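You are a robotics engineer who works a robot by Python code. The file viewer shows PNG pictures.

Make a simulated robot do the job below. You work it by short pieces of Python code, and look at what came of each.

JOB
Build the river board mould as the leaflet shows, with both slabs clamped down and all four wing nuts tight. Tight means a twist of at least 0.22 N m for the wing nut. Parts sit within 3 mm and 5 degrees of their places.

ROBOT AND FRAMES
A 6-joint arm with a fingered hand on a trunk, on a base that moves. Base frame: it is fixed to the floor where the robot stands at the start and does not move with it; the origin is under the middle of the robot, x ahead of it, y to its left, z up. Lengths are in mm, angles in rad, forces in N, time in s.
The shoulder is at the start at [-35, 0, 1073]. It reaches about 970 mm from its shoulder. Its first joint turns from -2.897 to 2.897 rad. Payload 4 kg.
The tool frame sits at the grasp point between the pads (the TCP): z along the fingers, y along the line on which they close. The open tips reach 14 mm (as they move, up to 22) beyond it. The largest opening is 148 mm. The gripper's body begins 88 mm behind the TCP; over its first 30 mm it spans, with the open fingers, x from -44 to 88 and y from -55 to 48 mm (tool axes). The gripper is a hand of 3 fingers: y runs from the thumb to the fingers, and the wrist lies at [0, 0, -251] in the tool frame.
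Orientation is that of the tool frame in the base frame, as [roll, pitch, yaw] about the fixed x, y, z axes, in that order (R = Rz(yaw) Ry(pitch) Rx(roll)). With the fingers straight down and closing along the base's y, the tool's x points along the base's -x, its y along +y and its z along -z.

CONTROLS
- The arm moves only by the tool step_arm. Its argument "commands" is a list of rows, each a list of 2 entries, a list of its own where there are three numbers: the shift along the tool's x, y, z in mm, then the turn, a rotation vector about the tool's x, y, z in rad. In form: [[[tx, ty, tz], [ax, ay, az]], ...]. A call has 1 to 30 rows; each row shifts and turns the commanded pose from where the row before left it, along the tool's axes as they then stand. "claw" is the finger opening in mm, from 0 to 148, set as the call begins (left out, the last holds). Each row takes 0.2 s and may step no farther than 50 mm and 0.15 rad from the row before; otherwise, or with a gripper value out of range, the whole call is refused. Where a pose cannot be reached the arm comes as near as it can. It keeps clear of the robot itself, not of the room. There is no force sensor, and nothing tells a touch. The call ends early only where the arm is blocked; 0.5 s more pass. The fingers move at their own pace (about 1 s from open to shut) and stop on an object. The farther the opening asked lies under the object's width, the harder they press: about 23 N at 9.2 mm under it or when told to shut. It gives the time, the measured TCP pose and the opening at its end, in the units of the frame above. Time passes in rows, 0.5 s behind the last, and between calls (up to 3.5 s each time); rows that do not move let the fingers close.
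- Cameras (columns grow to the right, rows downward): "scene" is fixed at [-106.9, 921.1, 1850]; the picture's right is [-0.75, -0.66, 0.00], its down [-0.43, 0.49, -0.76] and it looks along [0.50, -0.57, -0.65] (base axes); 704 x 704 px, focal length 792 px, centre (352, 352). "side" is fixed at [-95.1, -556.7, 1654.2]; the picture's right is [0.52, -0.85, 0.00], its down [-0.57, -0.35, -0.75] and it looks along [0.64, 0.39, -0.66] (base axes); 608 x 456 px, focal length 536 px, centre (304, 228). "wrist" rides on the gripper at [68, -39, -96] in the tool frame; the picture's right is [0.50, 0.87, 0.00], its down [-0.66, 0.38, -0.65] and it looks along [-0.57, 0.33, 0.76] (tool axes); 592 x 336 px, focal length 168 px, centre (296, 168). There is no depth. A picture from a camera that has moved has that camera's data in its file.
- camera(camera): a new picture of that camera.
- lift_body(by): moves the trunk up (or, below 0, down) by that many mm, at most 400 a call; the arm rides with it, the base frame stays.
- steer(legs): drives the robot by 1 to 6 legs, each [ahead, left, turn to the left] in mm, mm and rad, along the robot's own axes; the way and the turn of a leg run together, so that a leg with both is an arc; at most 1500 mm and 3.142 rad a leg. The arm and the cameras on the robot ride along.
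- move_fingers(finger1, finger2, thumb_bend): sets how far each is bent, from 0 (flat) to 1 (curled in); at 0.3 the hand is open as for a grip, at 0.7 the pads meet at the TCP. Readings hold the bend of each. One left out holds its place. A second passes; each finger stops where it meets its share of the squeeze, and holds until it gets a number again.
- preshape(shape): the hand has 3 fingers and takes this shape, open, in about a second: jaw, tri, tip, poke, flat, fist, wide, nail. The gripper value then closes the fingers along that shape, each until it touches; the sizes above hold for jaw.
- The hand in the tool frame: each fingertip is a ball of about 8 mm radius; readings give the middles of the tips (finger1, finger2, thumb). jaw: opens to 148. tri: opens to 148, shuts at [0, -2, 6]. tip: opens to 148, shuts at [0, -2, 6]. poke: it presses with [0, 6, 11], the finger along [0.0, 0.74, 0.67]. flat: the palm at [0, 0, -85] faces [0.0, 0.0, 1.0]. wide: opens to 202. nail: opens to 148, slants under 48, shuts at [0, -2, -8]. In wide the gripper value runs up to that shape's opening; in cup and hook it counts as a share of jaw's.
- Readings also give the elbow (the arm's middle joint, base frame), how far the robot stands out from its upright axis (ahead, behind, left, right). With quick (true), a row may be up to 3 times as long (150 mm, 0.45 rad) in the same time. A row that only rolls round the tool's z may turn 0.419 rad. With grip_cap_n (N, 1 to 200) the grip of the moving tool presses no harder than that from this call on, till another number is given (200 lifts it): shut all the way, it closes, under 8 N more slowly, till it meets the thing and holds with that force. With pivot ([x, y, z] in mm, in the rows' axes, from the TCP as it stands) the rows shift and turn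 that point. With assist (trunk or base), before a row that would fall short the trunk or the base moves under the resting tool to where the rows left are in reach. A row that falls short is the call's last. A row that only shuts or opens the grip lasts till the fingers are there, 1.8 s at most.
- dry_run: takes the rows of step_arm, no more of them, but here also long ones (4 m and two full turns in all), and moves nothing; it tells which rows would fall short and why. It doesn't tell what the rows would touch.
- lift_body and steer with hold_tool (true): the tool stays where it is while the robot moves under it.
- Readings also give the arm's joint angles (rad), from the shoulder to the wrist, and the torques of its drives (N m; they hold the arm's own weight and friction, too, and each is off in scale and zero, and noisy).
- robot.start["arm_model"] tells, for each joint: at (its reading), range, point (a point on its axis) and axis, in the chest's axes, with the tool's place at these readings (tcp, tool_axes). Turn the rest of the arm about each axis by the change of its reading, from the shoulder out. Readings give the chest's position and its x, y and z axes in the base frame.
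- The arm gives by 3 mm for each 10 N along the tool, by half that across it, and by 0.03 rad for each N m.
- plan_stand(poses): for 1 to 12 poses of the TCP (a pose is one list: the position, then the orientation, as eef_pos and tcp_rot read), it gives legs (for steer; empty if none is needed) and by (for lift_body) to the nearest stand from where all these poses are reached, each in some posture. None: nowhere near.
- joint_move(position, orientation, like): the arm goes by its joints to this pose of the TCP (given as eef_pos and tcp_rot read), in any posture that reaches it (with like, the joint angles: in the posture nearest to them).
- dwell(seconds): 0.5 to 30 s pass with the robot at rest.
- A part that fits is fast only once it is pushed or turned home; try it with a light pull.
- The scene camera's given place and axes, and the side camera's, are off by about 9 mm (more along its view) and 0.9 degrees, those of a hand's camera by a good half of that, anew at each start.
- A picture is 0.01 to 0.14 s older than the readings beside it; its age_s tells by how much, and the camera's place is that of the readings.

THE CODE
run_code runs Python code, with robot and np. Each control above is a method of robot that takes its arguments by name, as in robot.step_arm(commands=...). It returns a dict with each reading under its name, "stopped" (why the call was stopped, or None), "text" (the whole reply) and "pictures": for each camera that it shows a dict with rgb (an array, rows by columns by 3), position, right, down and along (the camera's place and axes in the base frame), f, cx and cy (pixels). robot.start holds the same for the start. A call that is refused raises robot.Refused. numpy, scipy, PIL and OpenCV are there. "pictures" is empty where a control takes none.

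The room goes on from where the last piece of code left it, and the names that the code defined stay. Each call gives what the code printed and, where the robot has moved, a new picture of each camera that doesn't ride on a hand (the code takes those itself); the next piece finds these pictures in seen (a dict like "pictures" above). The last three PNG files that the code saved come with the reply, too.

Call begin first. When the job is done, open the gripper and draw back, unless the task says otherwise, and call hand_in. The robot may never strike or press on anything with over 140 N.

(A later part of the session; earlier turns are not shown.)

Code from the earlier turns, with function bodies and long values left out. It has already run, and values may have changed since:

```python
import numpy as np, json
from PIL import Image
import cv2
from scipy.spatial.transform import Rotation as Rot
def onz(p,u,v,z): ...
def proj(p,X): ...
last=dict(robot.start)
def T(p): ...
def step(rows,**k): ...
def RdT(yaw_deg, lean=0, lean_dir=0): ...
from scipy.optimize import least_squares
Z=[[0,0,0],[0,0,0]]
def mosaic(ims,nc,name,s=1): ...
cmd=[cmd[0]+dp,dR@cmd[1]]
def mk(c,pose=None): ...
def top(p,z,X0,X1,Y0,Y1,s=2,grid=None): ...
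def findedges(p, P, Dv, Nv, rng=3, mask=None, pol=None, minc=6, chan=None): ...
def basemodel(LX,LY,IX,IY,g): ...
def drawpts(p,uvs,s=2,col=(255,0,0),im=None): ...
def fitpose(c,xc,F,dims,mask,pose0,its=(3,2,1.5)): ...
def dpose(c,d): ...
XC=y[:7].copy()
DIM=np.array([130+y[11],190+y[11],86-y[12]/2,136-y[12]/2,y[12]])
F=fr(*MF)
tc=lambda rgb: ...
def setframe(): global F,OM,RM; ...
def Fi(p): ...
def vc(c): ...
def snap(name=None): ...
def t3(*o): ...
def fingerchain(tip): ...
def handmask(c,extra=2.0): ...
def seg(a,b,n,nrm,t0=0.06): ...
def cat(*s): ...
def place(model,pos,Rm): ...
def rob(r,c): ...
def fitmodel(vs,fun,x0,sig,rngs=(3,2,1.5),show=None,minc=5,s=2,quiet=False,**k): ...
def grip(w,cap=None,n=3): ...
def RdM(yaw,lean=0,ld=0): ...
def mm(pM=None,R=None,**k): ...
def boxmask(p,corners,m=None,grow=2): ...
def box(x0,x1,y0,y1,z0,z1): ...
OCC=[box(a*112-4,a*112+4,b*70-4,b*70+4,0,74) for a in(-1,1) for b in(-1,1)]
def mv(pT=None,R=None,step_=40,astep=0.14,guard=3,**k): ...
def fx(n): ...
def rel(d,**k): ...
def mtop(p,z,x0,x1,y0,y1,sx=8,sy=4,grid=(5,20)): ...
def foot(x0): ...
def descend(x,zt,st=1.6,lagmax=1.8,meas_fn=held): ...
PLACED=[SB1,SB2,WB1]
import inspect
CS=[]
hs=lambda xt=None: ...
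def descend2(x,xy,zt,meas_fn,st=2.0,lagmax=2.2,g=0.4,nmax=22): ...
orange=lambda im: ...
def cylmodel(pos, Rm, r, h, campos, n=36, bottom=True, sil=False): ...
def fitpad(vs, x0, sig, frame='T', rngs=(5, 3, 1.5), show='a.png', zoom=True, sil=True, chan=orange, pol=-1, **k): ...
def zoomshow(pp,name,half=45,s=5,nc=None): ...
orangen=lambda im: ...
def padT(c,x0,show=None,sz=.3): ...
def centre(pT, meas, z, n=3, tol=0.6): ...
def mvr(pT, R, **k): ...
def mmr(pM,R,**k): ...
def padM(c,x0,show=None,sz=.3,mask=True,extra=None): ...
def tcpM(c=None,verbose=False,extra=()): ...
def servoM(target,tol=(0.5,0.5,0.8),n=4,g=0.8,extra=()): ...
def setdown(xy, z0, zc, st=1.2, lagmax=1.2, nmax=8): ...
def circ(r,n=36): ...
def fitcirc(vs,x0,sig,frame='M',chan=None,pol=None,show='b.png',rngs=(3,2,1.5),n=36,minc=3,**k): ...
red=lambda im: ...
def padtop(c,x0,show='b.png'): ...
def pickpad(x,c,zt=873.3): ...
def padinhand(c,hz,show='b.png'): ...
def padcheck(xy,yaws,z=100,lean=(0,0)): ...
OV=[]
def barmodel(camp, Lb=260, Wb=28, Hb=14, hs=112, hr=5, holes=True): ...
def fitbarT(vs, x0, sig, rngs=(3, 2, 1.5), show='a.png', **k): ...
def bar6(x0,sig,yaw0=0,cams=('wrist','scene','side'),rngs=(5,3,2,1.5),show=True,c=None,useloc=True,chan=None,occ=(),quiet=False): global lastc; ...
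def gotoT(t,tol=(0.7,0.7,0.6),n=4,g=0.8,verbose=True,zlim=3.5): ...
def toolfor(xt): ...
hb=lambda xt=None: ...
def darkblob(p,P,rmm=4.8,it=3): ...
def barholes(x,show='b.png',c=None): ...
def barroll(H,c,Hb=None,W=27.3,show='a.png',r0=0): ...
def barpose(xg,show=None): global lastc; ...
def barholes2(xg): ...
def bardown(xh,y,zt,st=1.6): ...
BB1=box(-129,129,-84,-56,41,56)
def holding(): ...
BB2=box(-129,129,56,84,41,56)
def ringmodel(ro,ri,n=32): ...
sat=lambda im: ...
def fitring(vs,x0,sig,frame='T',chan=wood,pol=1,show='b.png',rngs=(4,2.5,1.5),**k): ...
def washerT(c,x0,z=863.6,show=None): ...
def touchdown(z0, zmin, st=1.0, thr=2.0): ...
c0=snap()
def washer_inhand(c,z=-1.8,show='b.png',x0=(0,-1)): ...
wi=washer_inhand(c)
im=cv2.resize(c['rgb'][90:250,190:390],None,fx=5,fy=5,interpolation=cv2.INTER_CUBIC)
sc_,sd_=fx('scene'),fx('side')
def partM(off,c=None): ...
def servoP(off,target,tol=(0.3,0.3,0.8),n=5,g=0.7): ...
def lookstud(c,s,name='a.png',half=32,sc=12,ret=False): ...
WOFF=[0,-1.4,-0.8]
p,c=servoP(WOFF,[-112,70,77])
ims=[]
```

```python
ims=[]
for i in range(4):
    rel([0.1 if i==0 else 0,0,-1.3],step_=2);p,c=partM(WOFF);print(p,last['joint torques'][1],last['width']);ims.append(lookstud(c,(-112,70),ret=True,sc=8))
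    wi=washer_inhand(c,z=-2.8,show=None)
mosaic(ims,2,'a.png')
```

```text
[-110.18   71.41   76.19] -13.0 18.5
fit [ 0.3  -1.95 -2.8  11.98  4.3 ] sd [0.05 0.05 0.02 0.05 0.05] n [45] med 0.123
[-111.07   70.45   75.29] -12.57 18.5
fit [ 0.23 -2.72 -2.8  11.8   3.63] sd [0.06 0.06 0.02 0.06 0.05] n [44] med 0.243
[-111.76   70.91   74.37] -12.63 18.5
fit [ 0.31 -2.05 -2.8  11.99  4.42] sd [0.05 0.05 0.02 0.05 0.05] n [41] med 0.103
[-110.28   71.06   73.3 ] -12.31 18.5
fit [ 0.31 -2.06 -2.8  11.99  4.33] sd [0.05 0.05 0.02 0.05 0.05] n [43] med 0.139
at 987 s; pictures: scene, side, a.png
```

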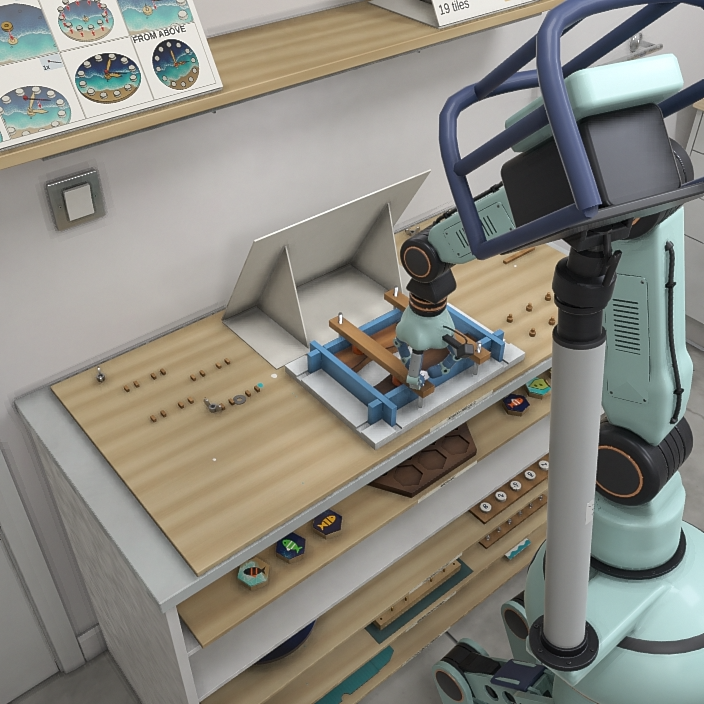

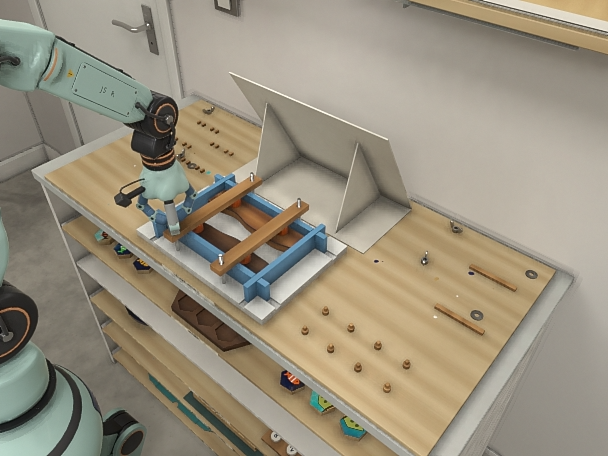

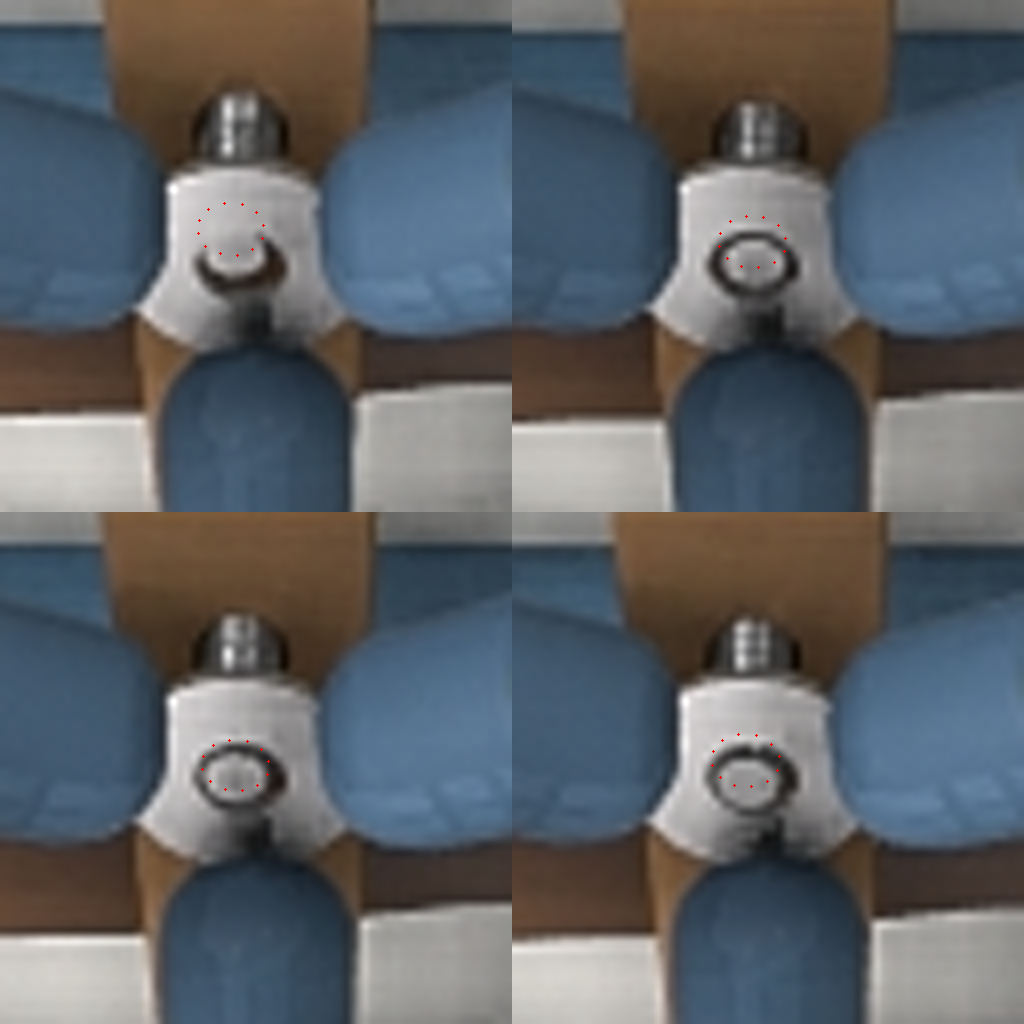

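```python
def slidedown(off,xy,zt,st=2.2,s=None,nmax=12):
    p,c=partM(off);ims=[];tq0=last['joint torques'][1]
    for i in range(nmax):
        e=np.clip((np.array(xy)-p[:2])*.4,-.4,.4);d=min(st,p[2]-zt+0.2)
        rel([e[0],e[1],-d],step_=3);p,c=partM(off);print('  part',p,'dtq',round(last['joint torques'][1]-tq0,1),last['width'])
        ims.append(lookstud(c,s or xy,ret=True,sc=5))
        if p[2]<zt+0.6 or last['joint torques'][1]-tq0>3.5: break
    return p,c,ims
p,c,ims=slidedown(WOFF,[-111.3,70.3],56.2,s=(-112,70))
mosaic(ims,4,'b.png')
grip(32,n=3);rel([0,0,30],step_=8);p,c=tcpM();lookstud(c,(-112,70),half=50,sc=8)
```

```text
part [-112.16   69.81   70.39] dtq -0.5 18.5
  part [-111.17   70.94   68.13] dtq -0.9 18.5
  part [-110.63   70.55   66.66] dtq -0.1 18.2
  part [-111.63   69.71   63.94] dtq -0.2 18.2
  part [-111.55   70.99   61.63] dtq -0.5 18.2
  part [-111.55   70.     59.34] dtq -0.8 18.2
  part [-111.71   69.91   56.92] dtq -0.2 18.2
  part [-111.64   70.01   56.34] dtq -0.1 18.2
grip 33.2 [[21.0, 12.3, -7.8], [-22.2, 12.0, -7.4], [-0.3, -24.3, -8.0]]
at 994 s; pictures: scene, side, b.png, a.png
```

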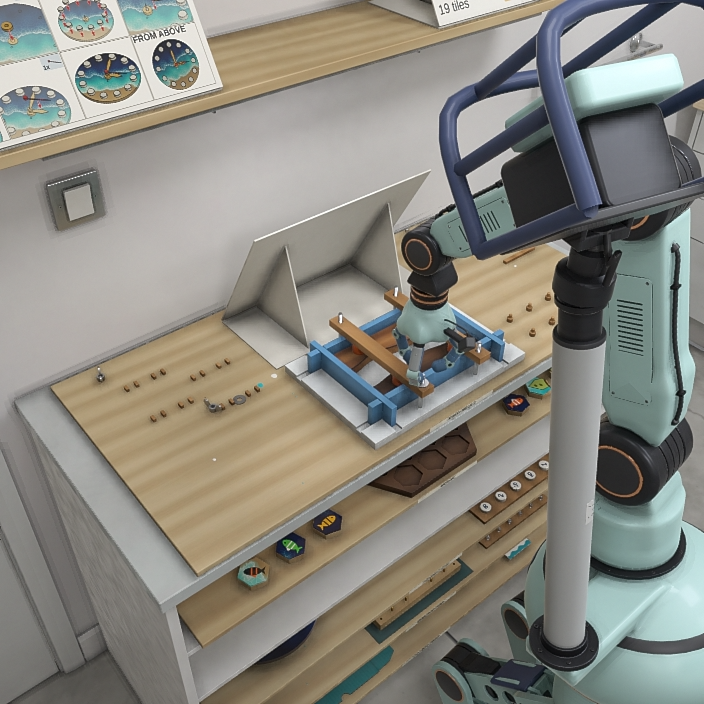

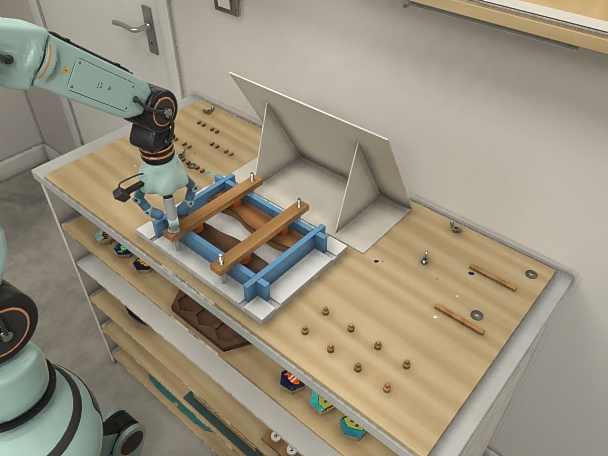

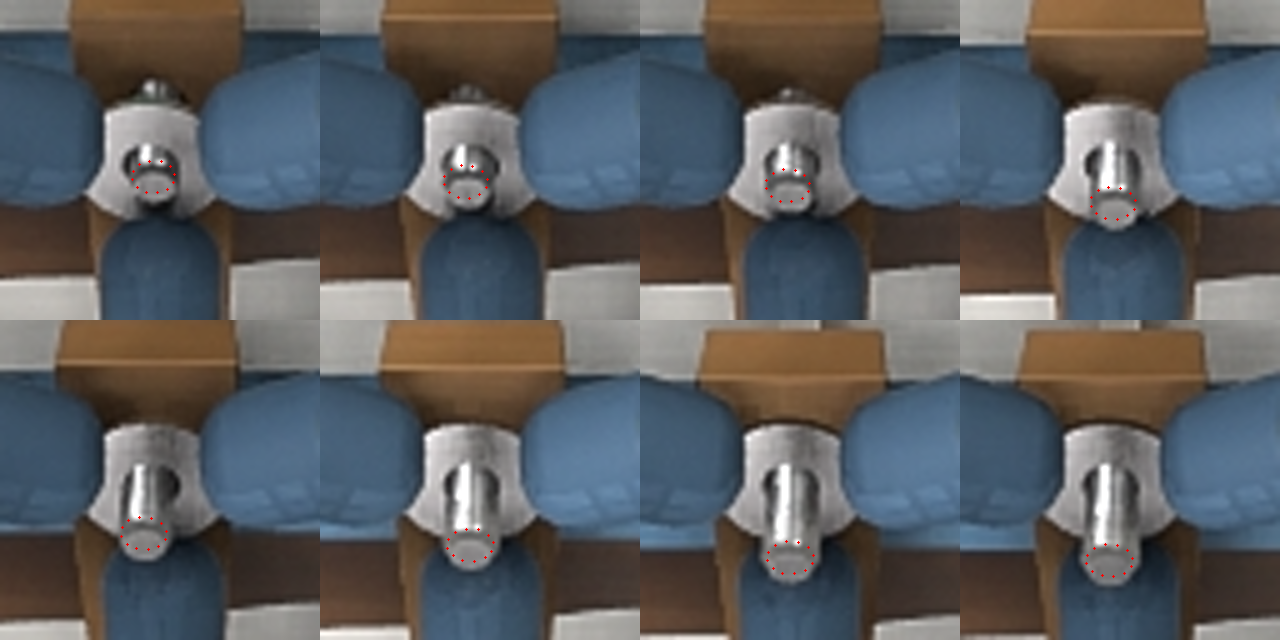

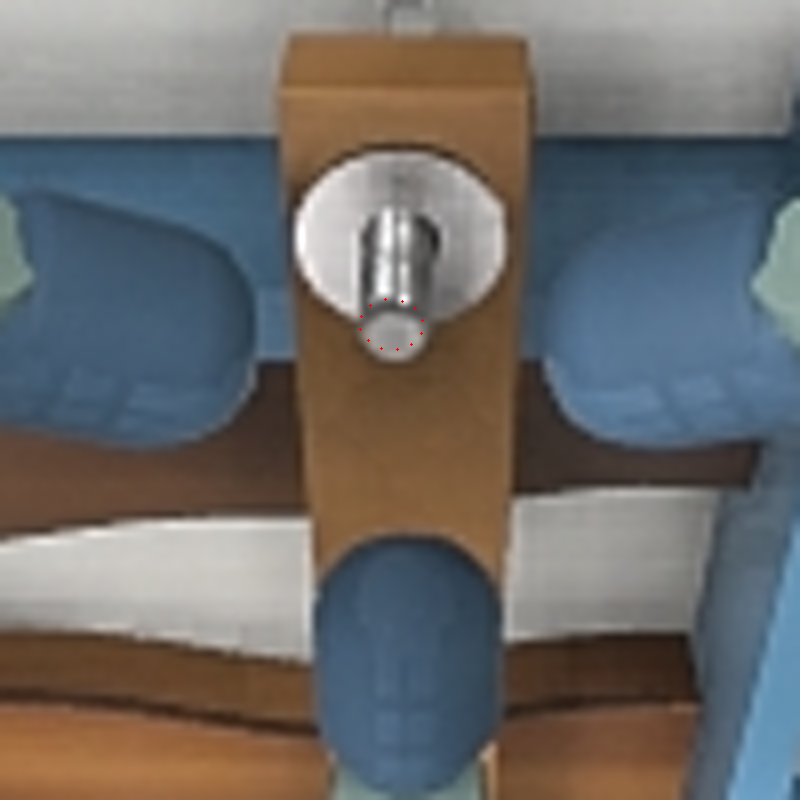

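```python
rel([0,0,30]);mv([600,360,990],RdT(-30),quiet=True,claw=47);mv([660,384,905],quiet=True);mv([660,384,890],step_=8,quiet=True)
c=snap();x=washerT(c,[665.5,384.5],show='b.png');print(x,T(c['m'][0]),last['fingertips'])
im=top(vc(c),870,610,720,320,460,s=7,grid=10)
for tip in last['fingertips']:
    for q,rad in zip(fingerchain(tip)[:2],(8,9.5)):
        w_=T(c['m'][0]+c['m'][1]@q);cv2.circle(im,(int((460-w_[1])*7),int((720-w_[0])*7)),int(rad*7),(0,255,0),1)
Image.fromarray(im).save('a.png')
```

```text
[664.79 386.46 863.6   11.84   4.5 ] [660.91 382.54 887.6 ] [[27.0, 16.1, -7.5], [-27.2, 16.0, -7.0], [0.1, -31.3, -8.0]]
at 999 s; pictures: scene, side, b.png, a.png
```

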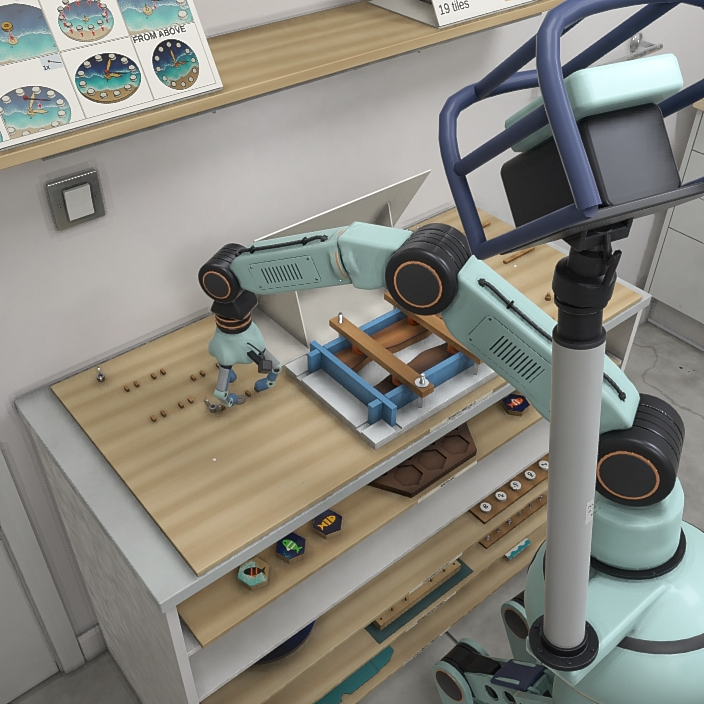

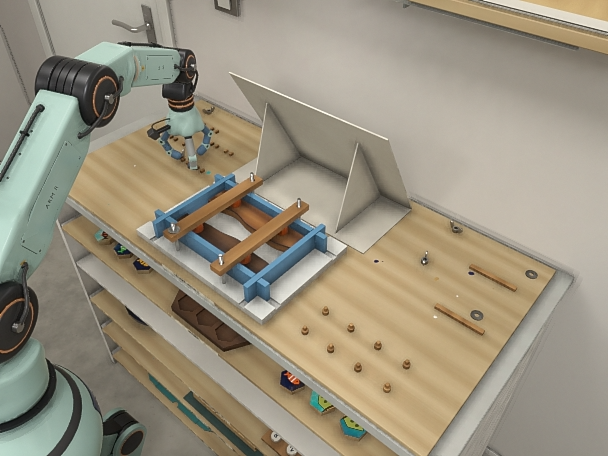

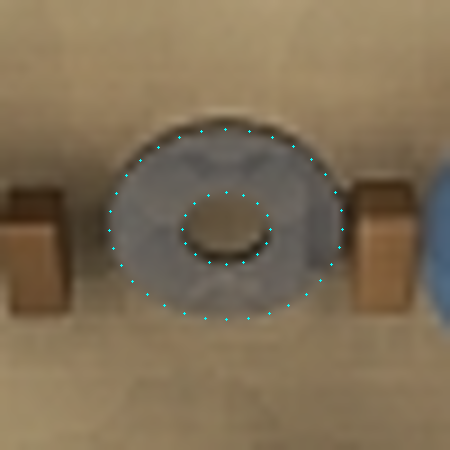

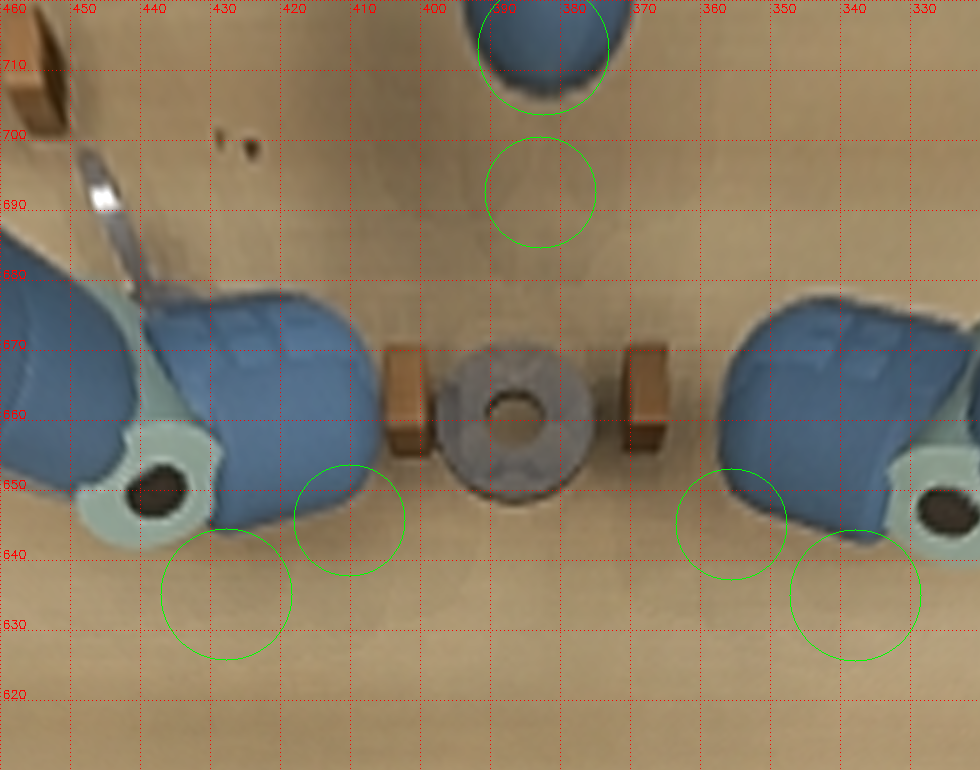

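```python
e=np.array([657,385.8,868])-T(c['m'][0]);mv(T(cmd[0])+[e[0],e[1],0],quiet=True);mv(T(cmd[0])+[0,0,e[2]],step_=6,quiet=True)
c=touchdown(868,857,thr=1.5);print(washerT(c,[664.8,386.5]))
ims=[]
for i in range(3):
    mv(T(cmd[0])+[-15,0,0],step_=3,quiet=True);c=snap();print(T(c['m'][0]),last['joint torques'][1]);ims.append(cv2.resize(c['rgb'][110:240,210:370],None,fx=3,fy=3,interpolation=cv2.INTER_CUBIC))
mosaic(ims,3,'a.png')
```

```text
cmd 869.4 at [656.77 388.18 868.47] dtq -0.2 [-7.5, -7.0, -8.0]
  cmd 868.4 at [656.87 387.55 867.65] dtq 0.3 [-7.5, -7.0, -8.0]
  cmd 867.4 at [656.82 387.43 866.84] dtq 0.5 [-7.5, -7.0, -8.0]
  cmd 866.4 at [657.24 386.49 864.69] dtq 0.3 [-7.5, -7.0, -8.0]
  cmd 865.4 at [655.42 386.98 863.77] dtq -0.2 [-7.5, -7.0, -8.0]
  cmd 864.4 at [655.43 386.98 863.83] dtq -0.2 [-7.5, -7.0, -8.0]
  cmd 863.4 at [656.22 387.24 862.84] dtq 0.4 [-7.5, -7.0, -8.0]
  cmd 862.4 at [657.37 386.88 862.52] dtq 1.8 [-7.5, -7.0, -8.0]
[665.06 386.91 863.6   11.88   4.43]
[640.9  386.99 861.68] -25.67
[625.36 386.95 861.81] -26.21
[609.78 386.5  862.01] -25.82
at 1010 s; pictures: scene, side, a.png
```

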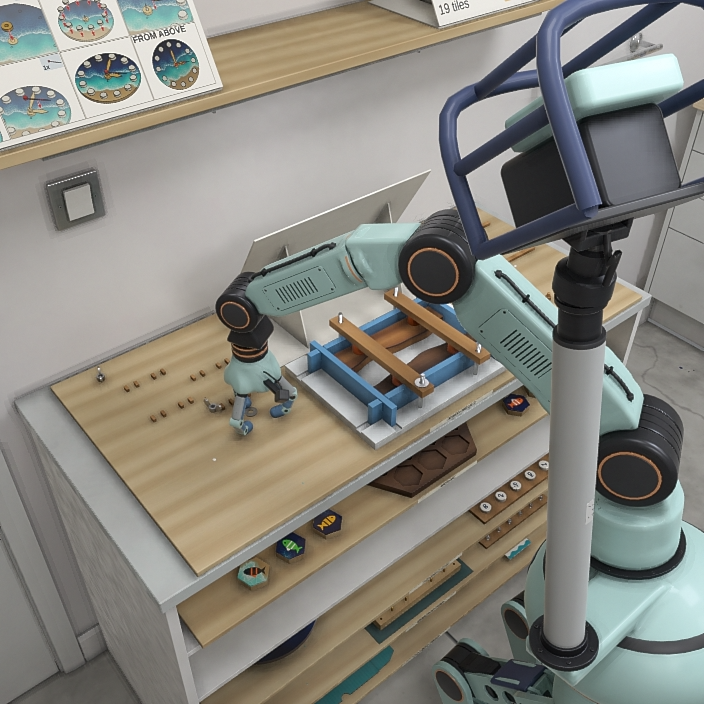

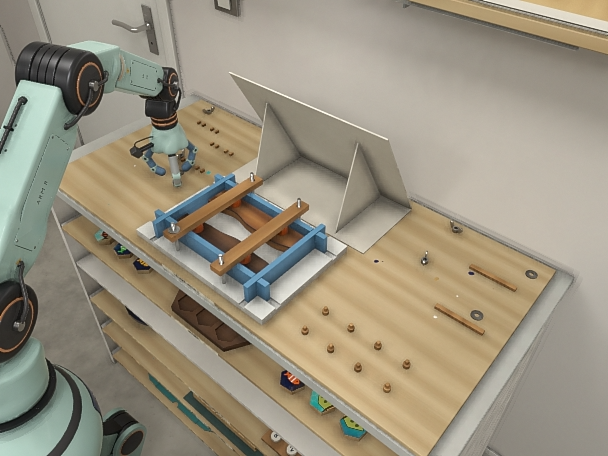

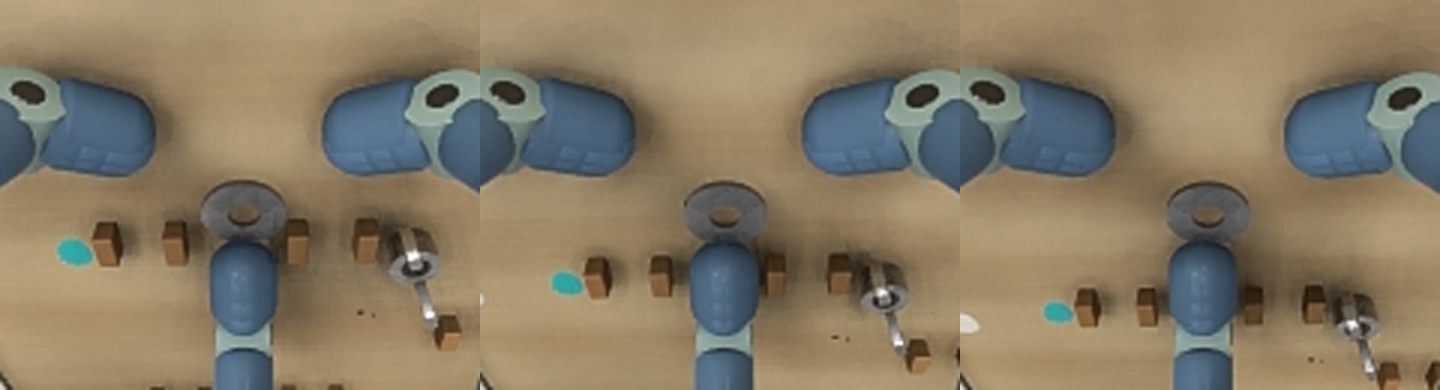

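```python
def lookstud(c,s,name='a.png',half=32,sc=12,ret=False):
    p=vc(c);uv=proj(p,c['v'][0]).astype(int);o=uv-half
    im=cv2.resize(c['rgb'][o[1]:o[1]+2*half,o[0]:o[0]+2*half],None,fx=sc,fy=sc,interpolation=cv2.INTER_CUBIC)
    for q in (proj(p,F(np.array([s[0],s[1],75.8]))+circ(3,12)[0])-o)*sc: cv2.circle(im,(int(q[0]),int(q[1])),1,(255,0,0),-1)
    if ret: return im
    Image.fromarray(im).save(name)
def pickwasher(xy):
    c,x,e=centre(xy,washerT,870,tol=0.7)
    mv(T(cmd[0])+[0,0,e[2]-5],quiet=True,step_=3)
    c=touchdown(865,856,thr=1.8);x=washerT(c,x);print('off centre',x[:2]-T(c['m'][0])[:2])
    r=step([Z],claw=0,grip_cap_n=5);r=step([Z]*3);c0=snap()
    mv(T(cmd[0])+[0,0,16],step_=8,quiet=True);c=snap();print(last['width'],last['fingertips'])
    w0=washer_inhand(c0,z=-2.3,show=None);w1=washer_inhand(c,z=-2.3,show='b.png');return w1
mv(T(cmd[0])+[5,0,0],step_=3,quiet=True);mv(T(cmd[0])+[9,0,10],step_=4,quiet=True);grip(35,n=2)
w1=pickwasher([624.5,386.8])
```

```text
grip 33.9 [[20.9, 12.3, -8.1], [-21.3, 12.2, -7.8], [0.0, -25.1, -8.4]] 
  offset [ 0.13  0.86 -0.96]
  offset [-0.8   0.15  0.19]
  offset [ 0.47 -0.59 -1.47]
  cmd 864.5 at [624.11 389.01 863.42] dtq 0.2 [-8.1, -8.4, -7.9]
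  cmd 863.5 at [624.07 388.37 862.8 ] dtq 0.0 [-8.1, -8.4, -7.9]
  cmd 862.5 at [623.16 388.88 862.79] dtq 2.0 [-8.1, -7.1, -7.7]
off centre [ 2.1  -0.83]
18.3 [[13.9, 7.1, -8.3], [-14.2, 7.8, -8.1], [-0.3, -17.7, -8.8]]
fit [ 0.47 -1.17 -2.3  12.51  4.  ] sd [0.07 0.08 0.02 0.06 0.08] n [40] med 0.212
fit [ 0.2  -0.3  -2.3  11.83  4.09] sd [0.07 0.07 0.02 0.08 0.06] n [37] med 0.255
at 1020 s; pictures: scene, side, b.png
```

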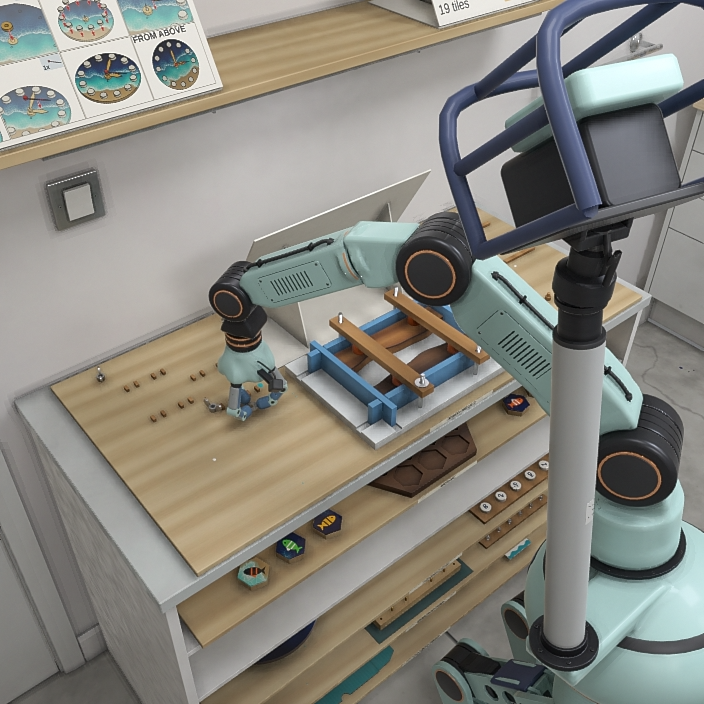

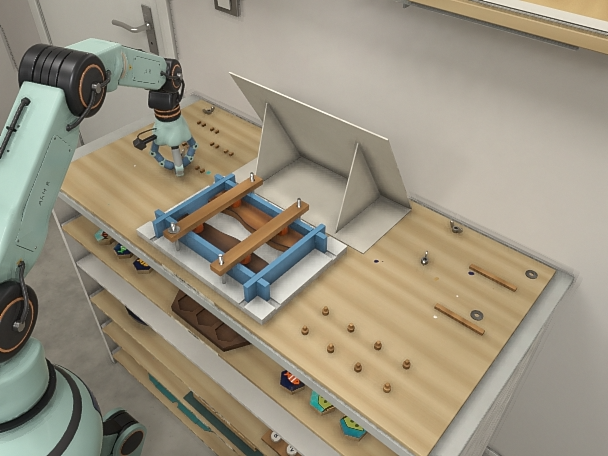

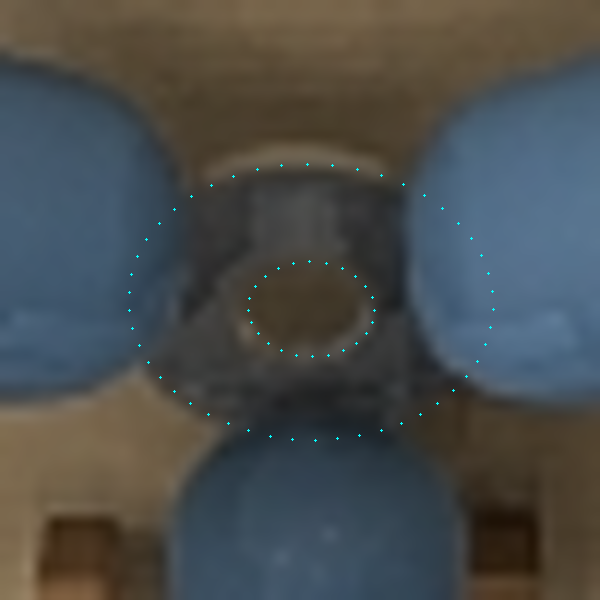

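```python
def hoverwasher(s,yaw=-30):
    mm([s[0],s[1],115],RdM(yaw),quiet=True,step_=25);mm([s[0],s[1]+1.2,88],step_=10,quiet=True)
    p,c=tcpM();wi=washer_inhand(c,z=-2.5,show='b.png')
    off=[wi[0],wi[1],-0.8];p,c=servoP(off,[s[0]+0.2,s[1],78],tol=(.4,.4,.8),n=4);lookstud(c,s);return off
mv([610,370,930],step_=12,quiet=True);mv([600,300,1000],step_=25,quiet=True)
off=hoverwasher((112,70))
```

```text
fit [ 0.75 -1.5  -2.5  12.15  4.05] sd [0.06 0.06 0.02 0.07 0.05] n [42] med 0.157
  part [109.38  70.85  86.01] vis-read [0.9, 0.6, -1.5] tq -24.57 -10.16
  part [111.79  69.62  78.38] vis-read [-0.0, 0.4, -0.5] tq -24.49 -10.02
  part [112.99  72.08  77.33] vis-read [0.5, 1.3, -2.1] tq -24.82 -9.92
  part [111.05  67.94  79.21] vis-read [0.9, -0.0, -0.4] tq -24.6 -10.14
  part [112.72  70.91  77.7 ] vis-read [0.2, 0.7, -1.0] tq -24.21 -10.24
at 1029 s; pictures: scene, side, b.png, a.png
```

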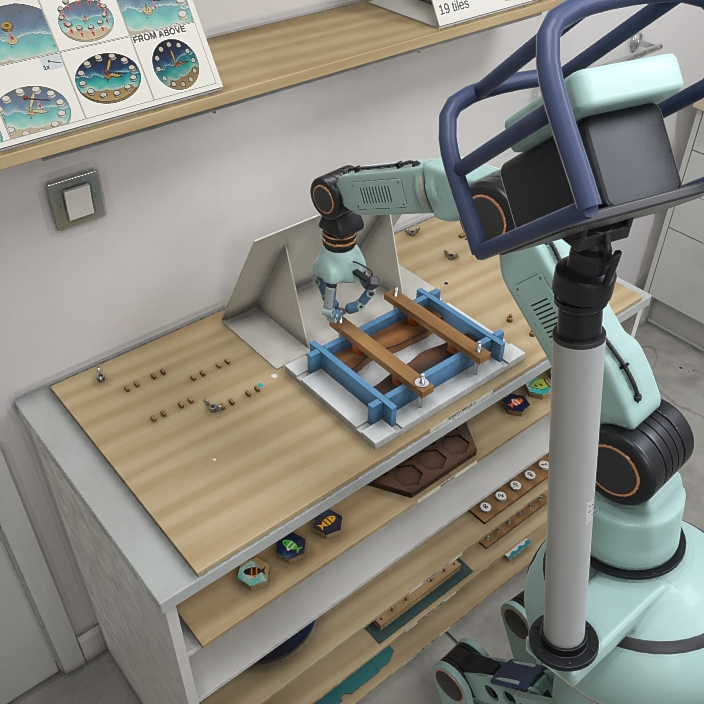

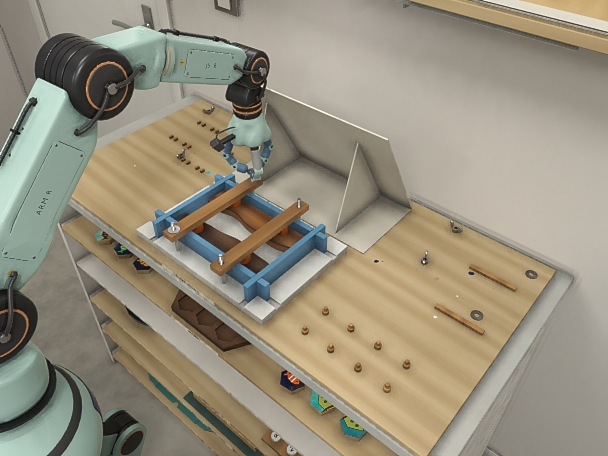

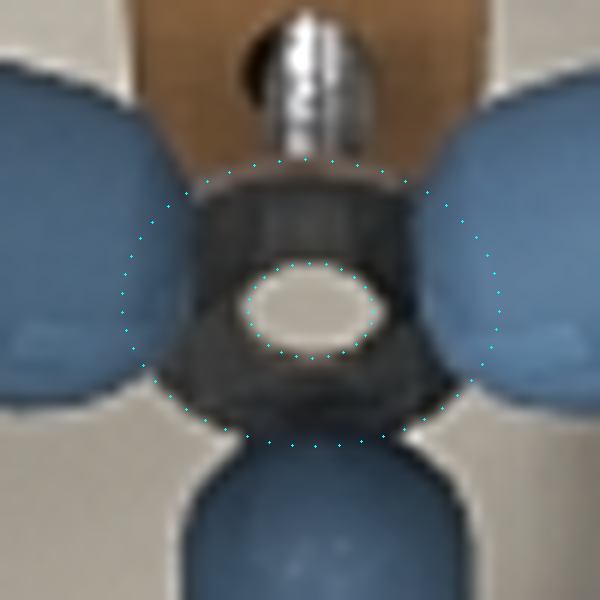

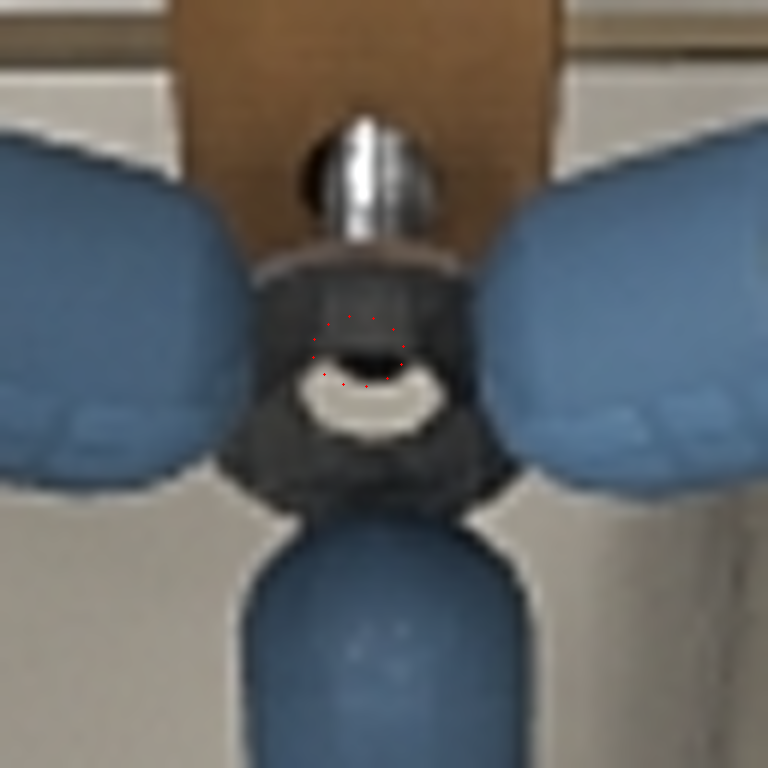

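```python
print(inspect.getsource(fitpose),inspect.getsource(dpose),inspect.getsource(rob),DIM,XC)
def topmodel():
    W_=[];h=5.8
    for xc in (-85.4,85.5):
        for s in(-1,1):
            W_.append(seg([xc+s*h,-126,40],[xc+s*h,126,40],40,[s,0,0],0.02))
            for e in(-1,1): W_.append(seg([xc+s*h,e*145,40],[xc+s*h,e*165,40],4,[s,0,0],0.1))
        for e in(-1,1): W_.append(seg([xc-h,e*165,40],[xc+h,e*165,40],3,[0,e,0],0.25))
    for yc in (-135.7,136.1):
        for s in(-1,1):
            W_.append(seg([-77,yc+s*h,40],[77,yc+s*h,40],26,[0,s,0],0.02))
            for e in(-1,1): W_.append(seg([e*94,yc+s*h,40],[e*114,yc+s*h,40],4,[0,s,0],0.1))
    Bm=[]
    for yc in (-69.95,70.25):
        for s in(-1,1):
            Bm.append(seg([-128,yc+s*13.7,55.3],[127,yc+s*13.7,55.3],44,[0,s,0],0.02));Bm.append(seg([s*128.4-.7,yc-13,55.3],[s*128.4-.7,yc+13,55.3],6,[s,0,0],0.12))
    return cat(*W_),cat(*Bm)
TOPW,TOPB=topmodel();BASEM=basemodel(*DIM)
NUTB=[box(sx-21,sx+21,sy-21,sy+21,55,90) for sx in(-112,112) for sy in(-70,70)]
def loc2(c,show=None,nuts=False,verbose=False):
    pose0=c['m'];p=mk(c,pose0);m0=handmask(c);tp=Fi(pose0[0]);m0=boxmask(p,F(box(tp[0]-18,tp[0]+18,tp[1]-18,tp[1]+18,tp[2]-14,tp[2]+10)),m0)
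    for b_ in (NUTB if nuts else [box(sx-12,sx+12,sy-12,sy+12,55,58) for sx in(-112,112) for sy in(-70,70)]+[box(sx-4,sx+4,sy-4,sy+4,55,76) for sx in(-112,112) for sy in(-70,70)]): m0=boxmask(p,F(b_),m0,grow=1)
    m1=m0
    for b_ in [BB1,BB2]+OCC: m1=boxmask(p,F(b_),m1,grow=2)
    m2=m1
    for b_ in PLACED: m2=boxmask(p,F(b_),m2,grow=2)
    G=[(place(M,OM,RM),m) for M,m in ((TOPB,m0),(TOPW,m1),(BASEM[:3],m2))];d=np.zeros(6)
    def pose(d): return pose0[0]+d[:3],Rot.from_rotvec(d[3:]/1000).as_matrix()@pose0[1]
    for rng in (3,2,1.5):
        p=mk(c,pose(d));E=[findedges(p,*M,rng,m,minc=5) for M,m in G]
        def f(d):
            p=mk(c,pose(d));return np.concatenate([rob(np.sum((proj(p,M[0][i])-uv)*n,1)/0.3,1.5 if rng<2.5 else 4) for (M,m),(i,uv,n) in zip(G,E) if len(i)]+[d/[.7,.7,.7,2.5,2.5,2.5]])
        r=least_squares(f,d);d=r.x
    c['v']=pose(d);p=mk(c,c['v'])
    if verbose: print('loc2',d,[len(e[0]) for e in E],'med',round(float(np.median(abs(r.fun))*.3),3),'tcp',Fi(c['v'][0]))
    if show: Image.fromarray(drawpts(p,np.vstack([proj(p,M[0][e[0]]) for (M,m),e in zip(G,E)]),2)).save(show)
    return p
c=snap();loc2(c,'b.png',verbose=True);print(Fi(c['v'][0]+c['v'][1]@np.array(off)));lookstud(c,(112,70))
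```

```text
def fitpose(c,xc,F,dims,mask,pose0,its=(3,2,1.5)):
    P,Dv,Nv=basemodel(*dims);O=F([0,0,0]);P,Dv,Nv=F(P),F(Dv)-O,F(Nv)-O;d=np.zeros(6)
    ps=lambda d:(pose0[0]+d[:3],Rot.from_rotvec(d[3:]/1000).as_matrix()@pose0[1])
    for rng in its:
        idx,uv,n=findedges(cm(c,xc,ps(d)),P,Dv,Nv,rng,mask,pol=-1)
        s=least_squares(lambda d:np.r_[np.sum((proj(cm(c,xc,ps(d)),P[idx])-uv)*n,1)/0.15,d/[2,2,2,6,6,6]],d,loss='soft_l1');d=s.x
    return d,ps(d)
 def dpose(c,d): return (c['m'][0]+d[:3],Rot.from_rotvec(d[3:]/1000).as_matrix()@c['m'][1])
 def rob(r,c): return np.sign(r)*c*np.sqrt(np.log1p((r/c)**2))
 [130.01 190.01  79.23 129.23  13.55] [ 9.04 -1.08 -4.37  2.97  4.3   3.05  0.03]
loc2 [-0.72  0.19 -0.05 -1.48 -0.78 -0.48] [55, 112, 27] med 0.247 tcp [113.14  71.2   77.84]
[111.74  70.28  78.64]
at 1029 s; pictures: b.png, a.png
```

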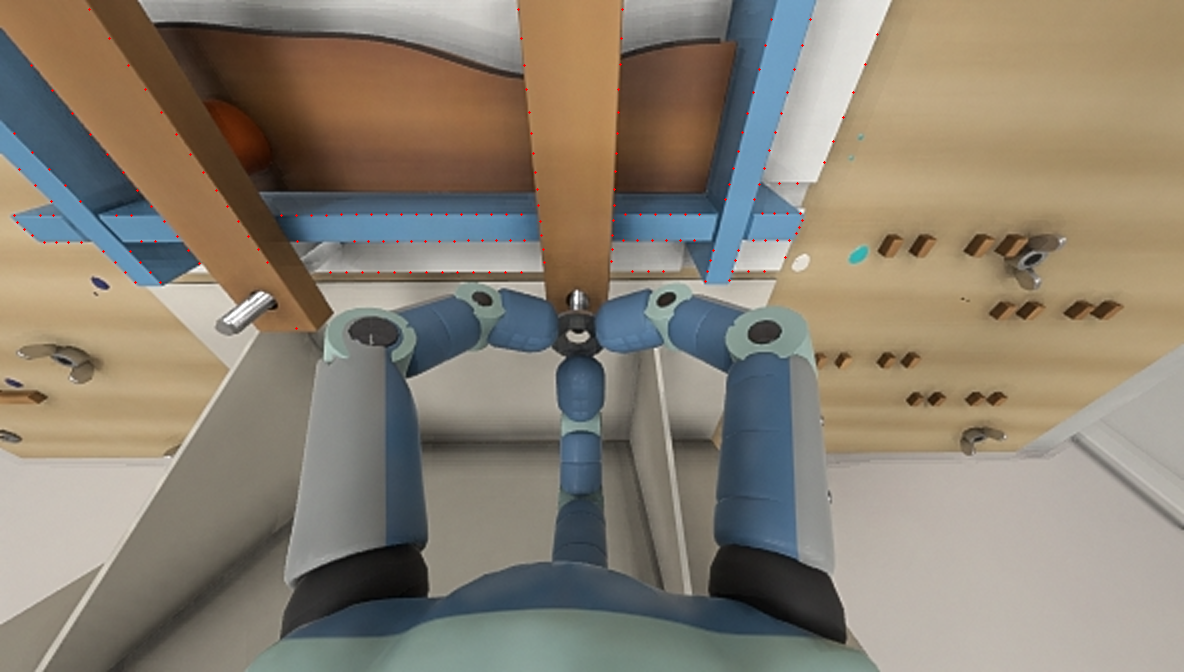

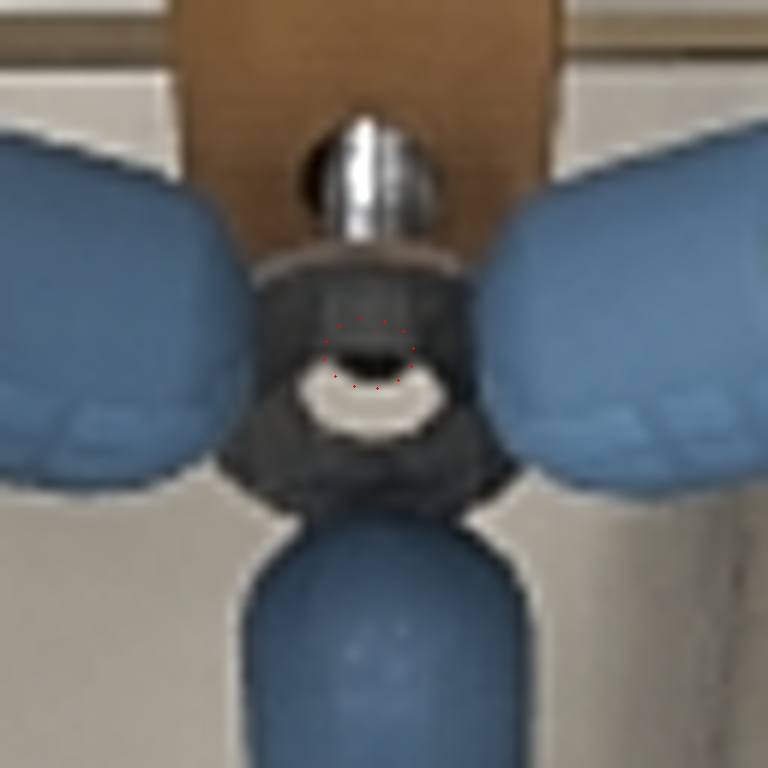

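```python
NUTS=False
def tcpM(c=None,verbose=False,extra=()):
    c=c or snap();loc2(c,nuts=NUTS,verbose=verbose);return Fi(c['v'][0]),c
def enterwasher(off,s,aim=None):
    aim=np.array(aim if aim is not None else s,float);p,c=partM(off);ims=[]
    for i in range(8):
        e=np.clip((aim-p[:2])*.5,-.5,.5);rel([e[0],e[1],-1.3],step_=2);p,c=partM(off);print('  part',p,last['joint torques'][1],last['width']);ims.append(lookstud(c,s,ret=True,sc=6))
        if p[2]<72.8: break
    mosaic(ims,3,'a.png');return p,c
p,c=enterwasher(off,(112,70))
```

```text
part [111.57  70.18  77.78] -23.48 18.2
  part [112.37  69.79  76.99] -23.61 18.2
  part [112.38  69.77  76.79] -20.97 18.6
  part [112.29  69.86  75.9 ] -20.45 18.9
  part [111.88  69.85  75.39] -19.0 19.4
  part [111.94  70.23  74.98] -18.53 19.3
  part [111.8   70.1   74.77] -15.25 20.0
  part [111.79  70.15  74.01] -14.61 20.3
at 1032 s; pictures: scene, side, a.png
```

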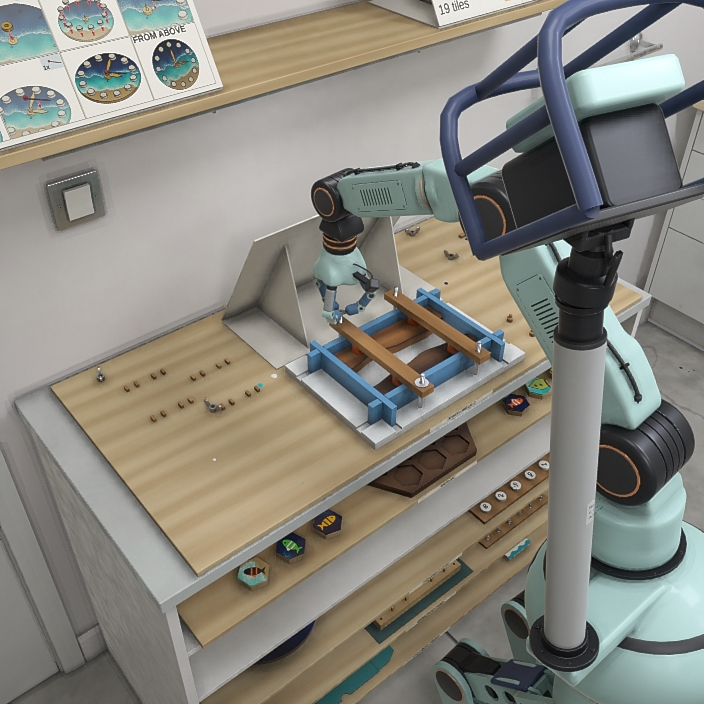

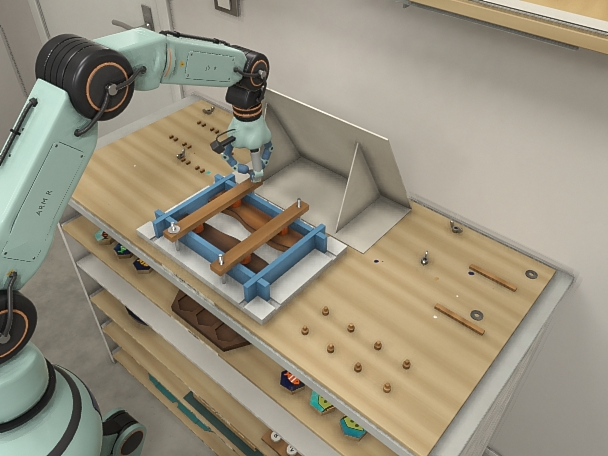

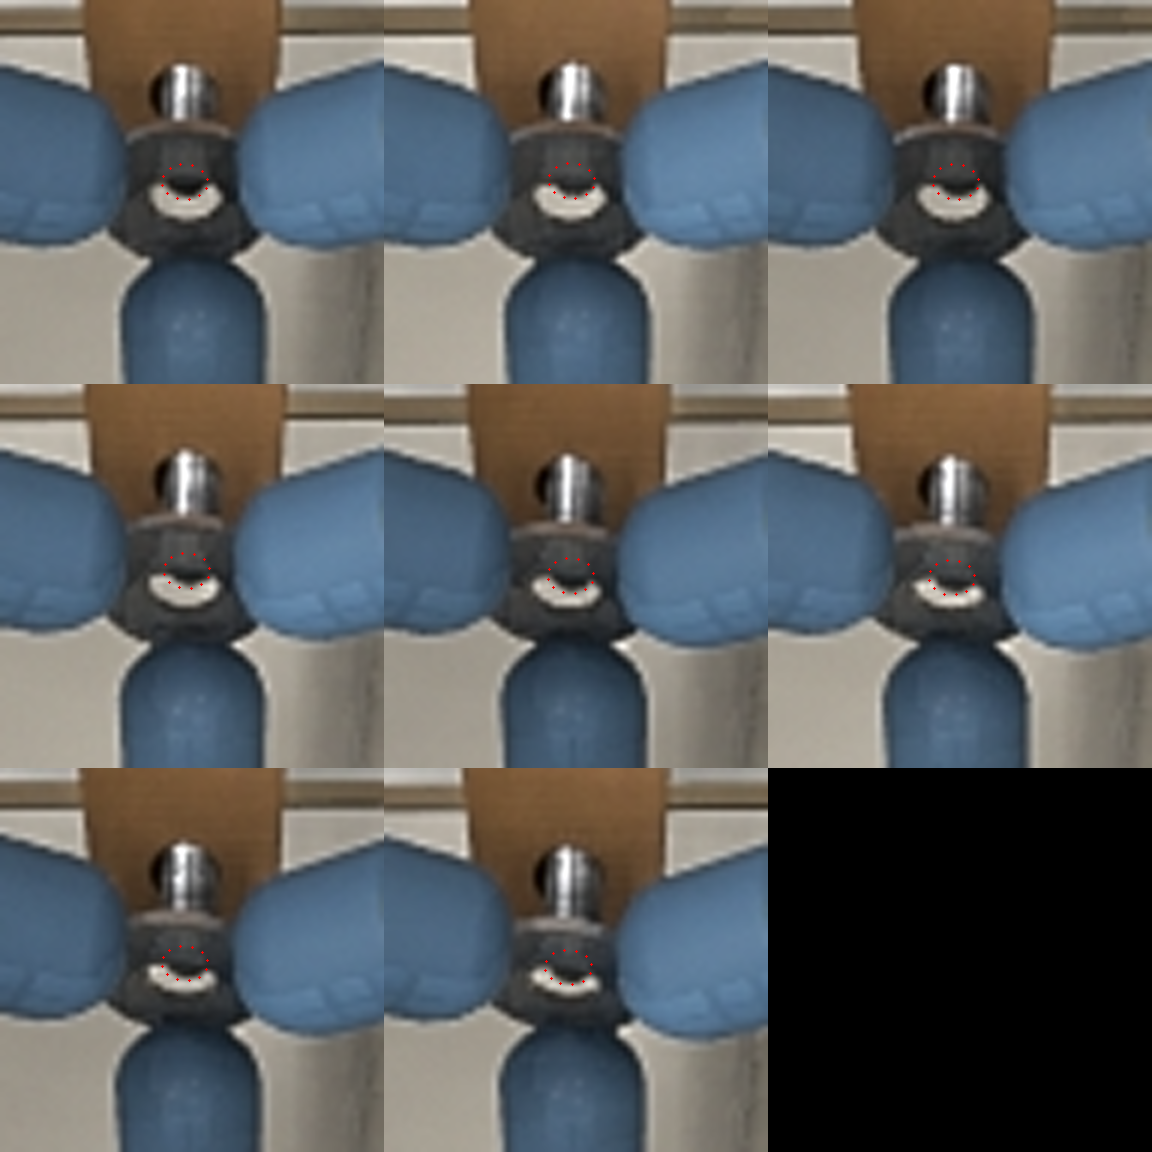

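```python
rel([0,0,6],step_=2);p,c0=partM(off);print(p,last['joint torques'][1],last['width'])
rel([0,0,3.5],step_=2);p,c=partM(off);print(p,last['joint torques'][1],last['width'],last['fingertips'])
mosaic([lookstud(q,(112,70),ret=True,sc=10) for q in (c0,c)],2,'a.png')
```

```text
[112.12  69.94  75.83] -21.48 18.6
[111.74  70.21  76.9 ] -24.07 18.1 [[13.9, 7.0, -8.0], [-14.2, 8.1, -8.1], [0.1, -18.7, -8.6]]
at 1034 s; pictures: scene, side, a.png
```

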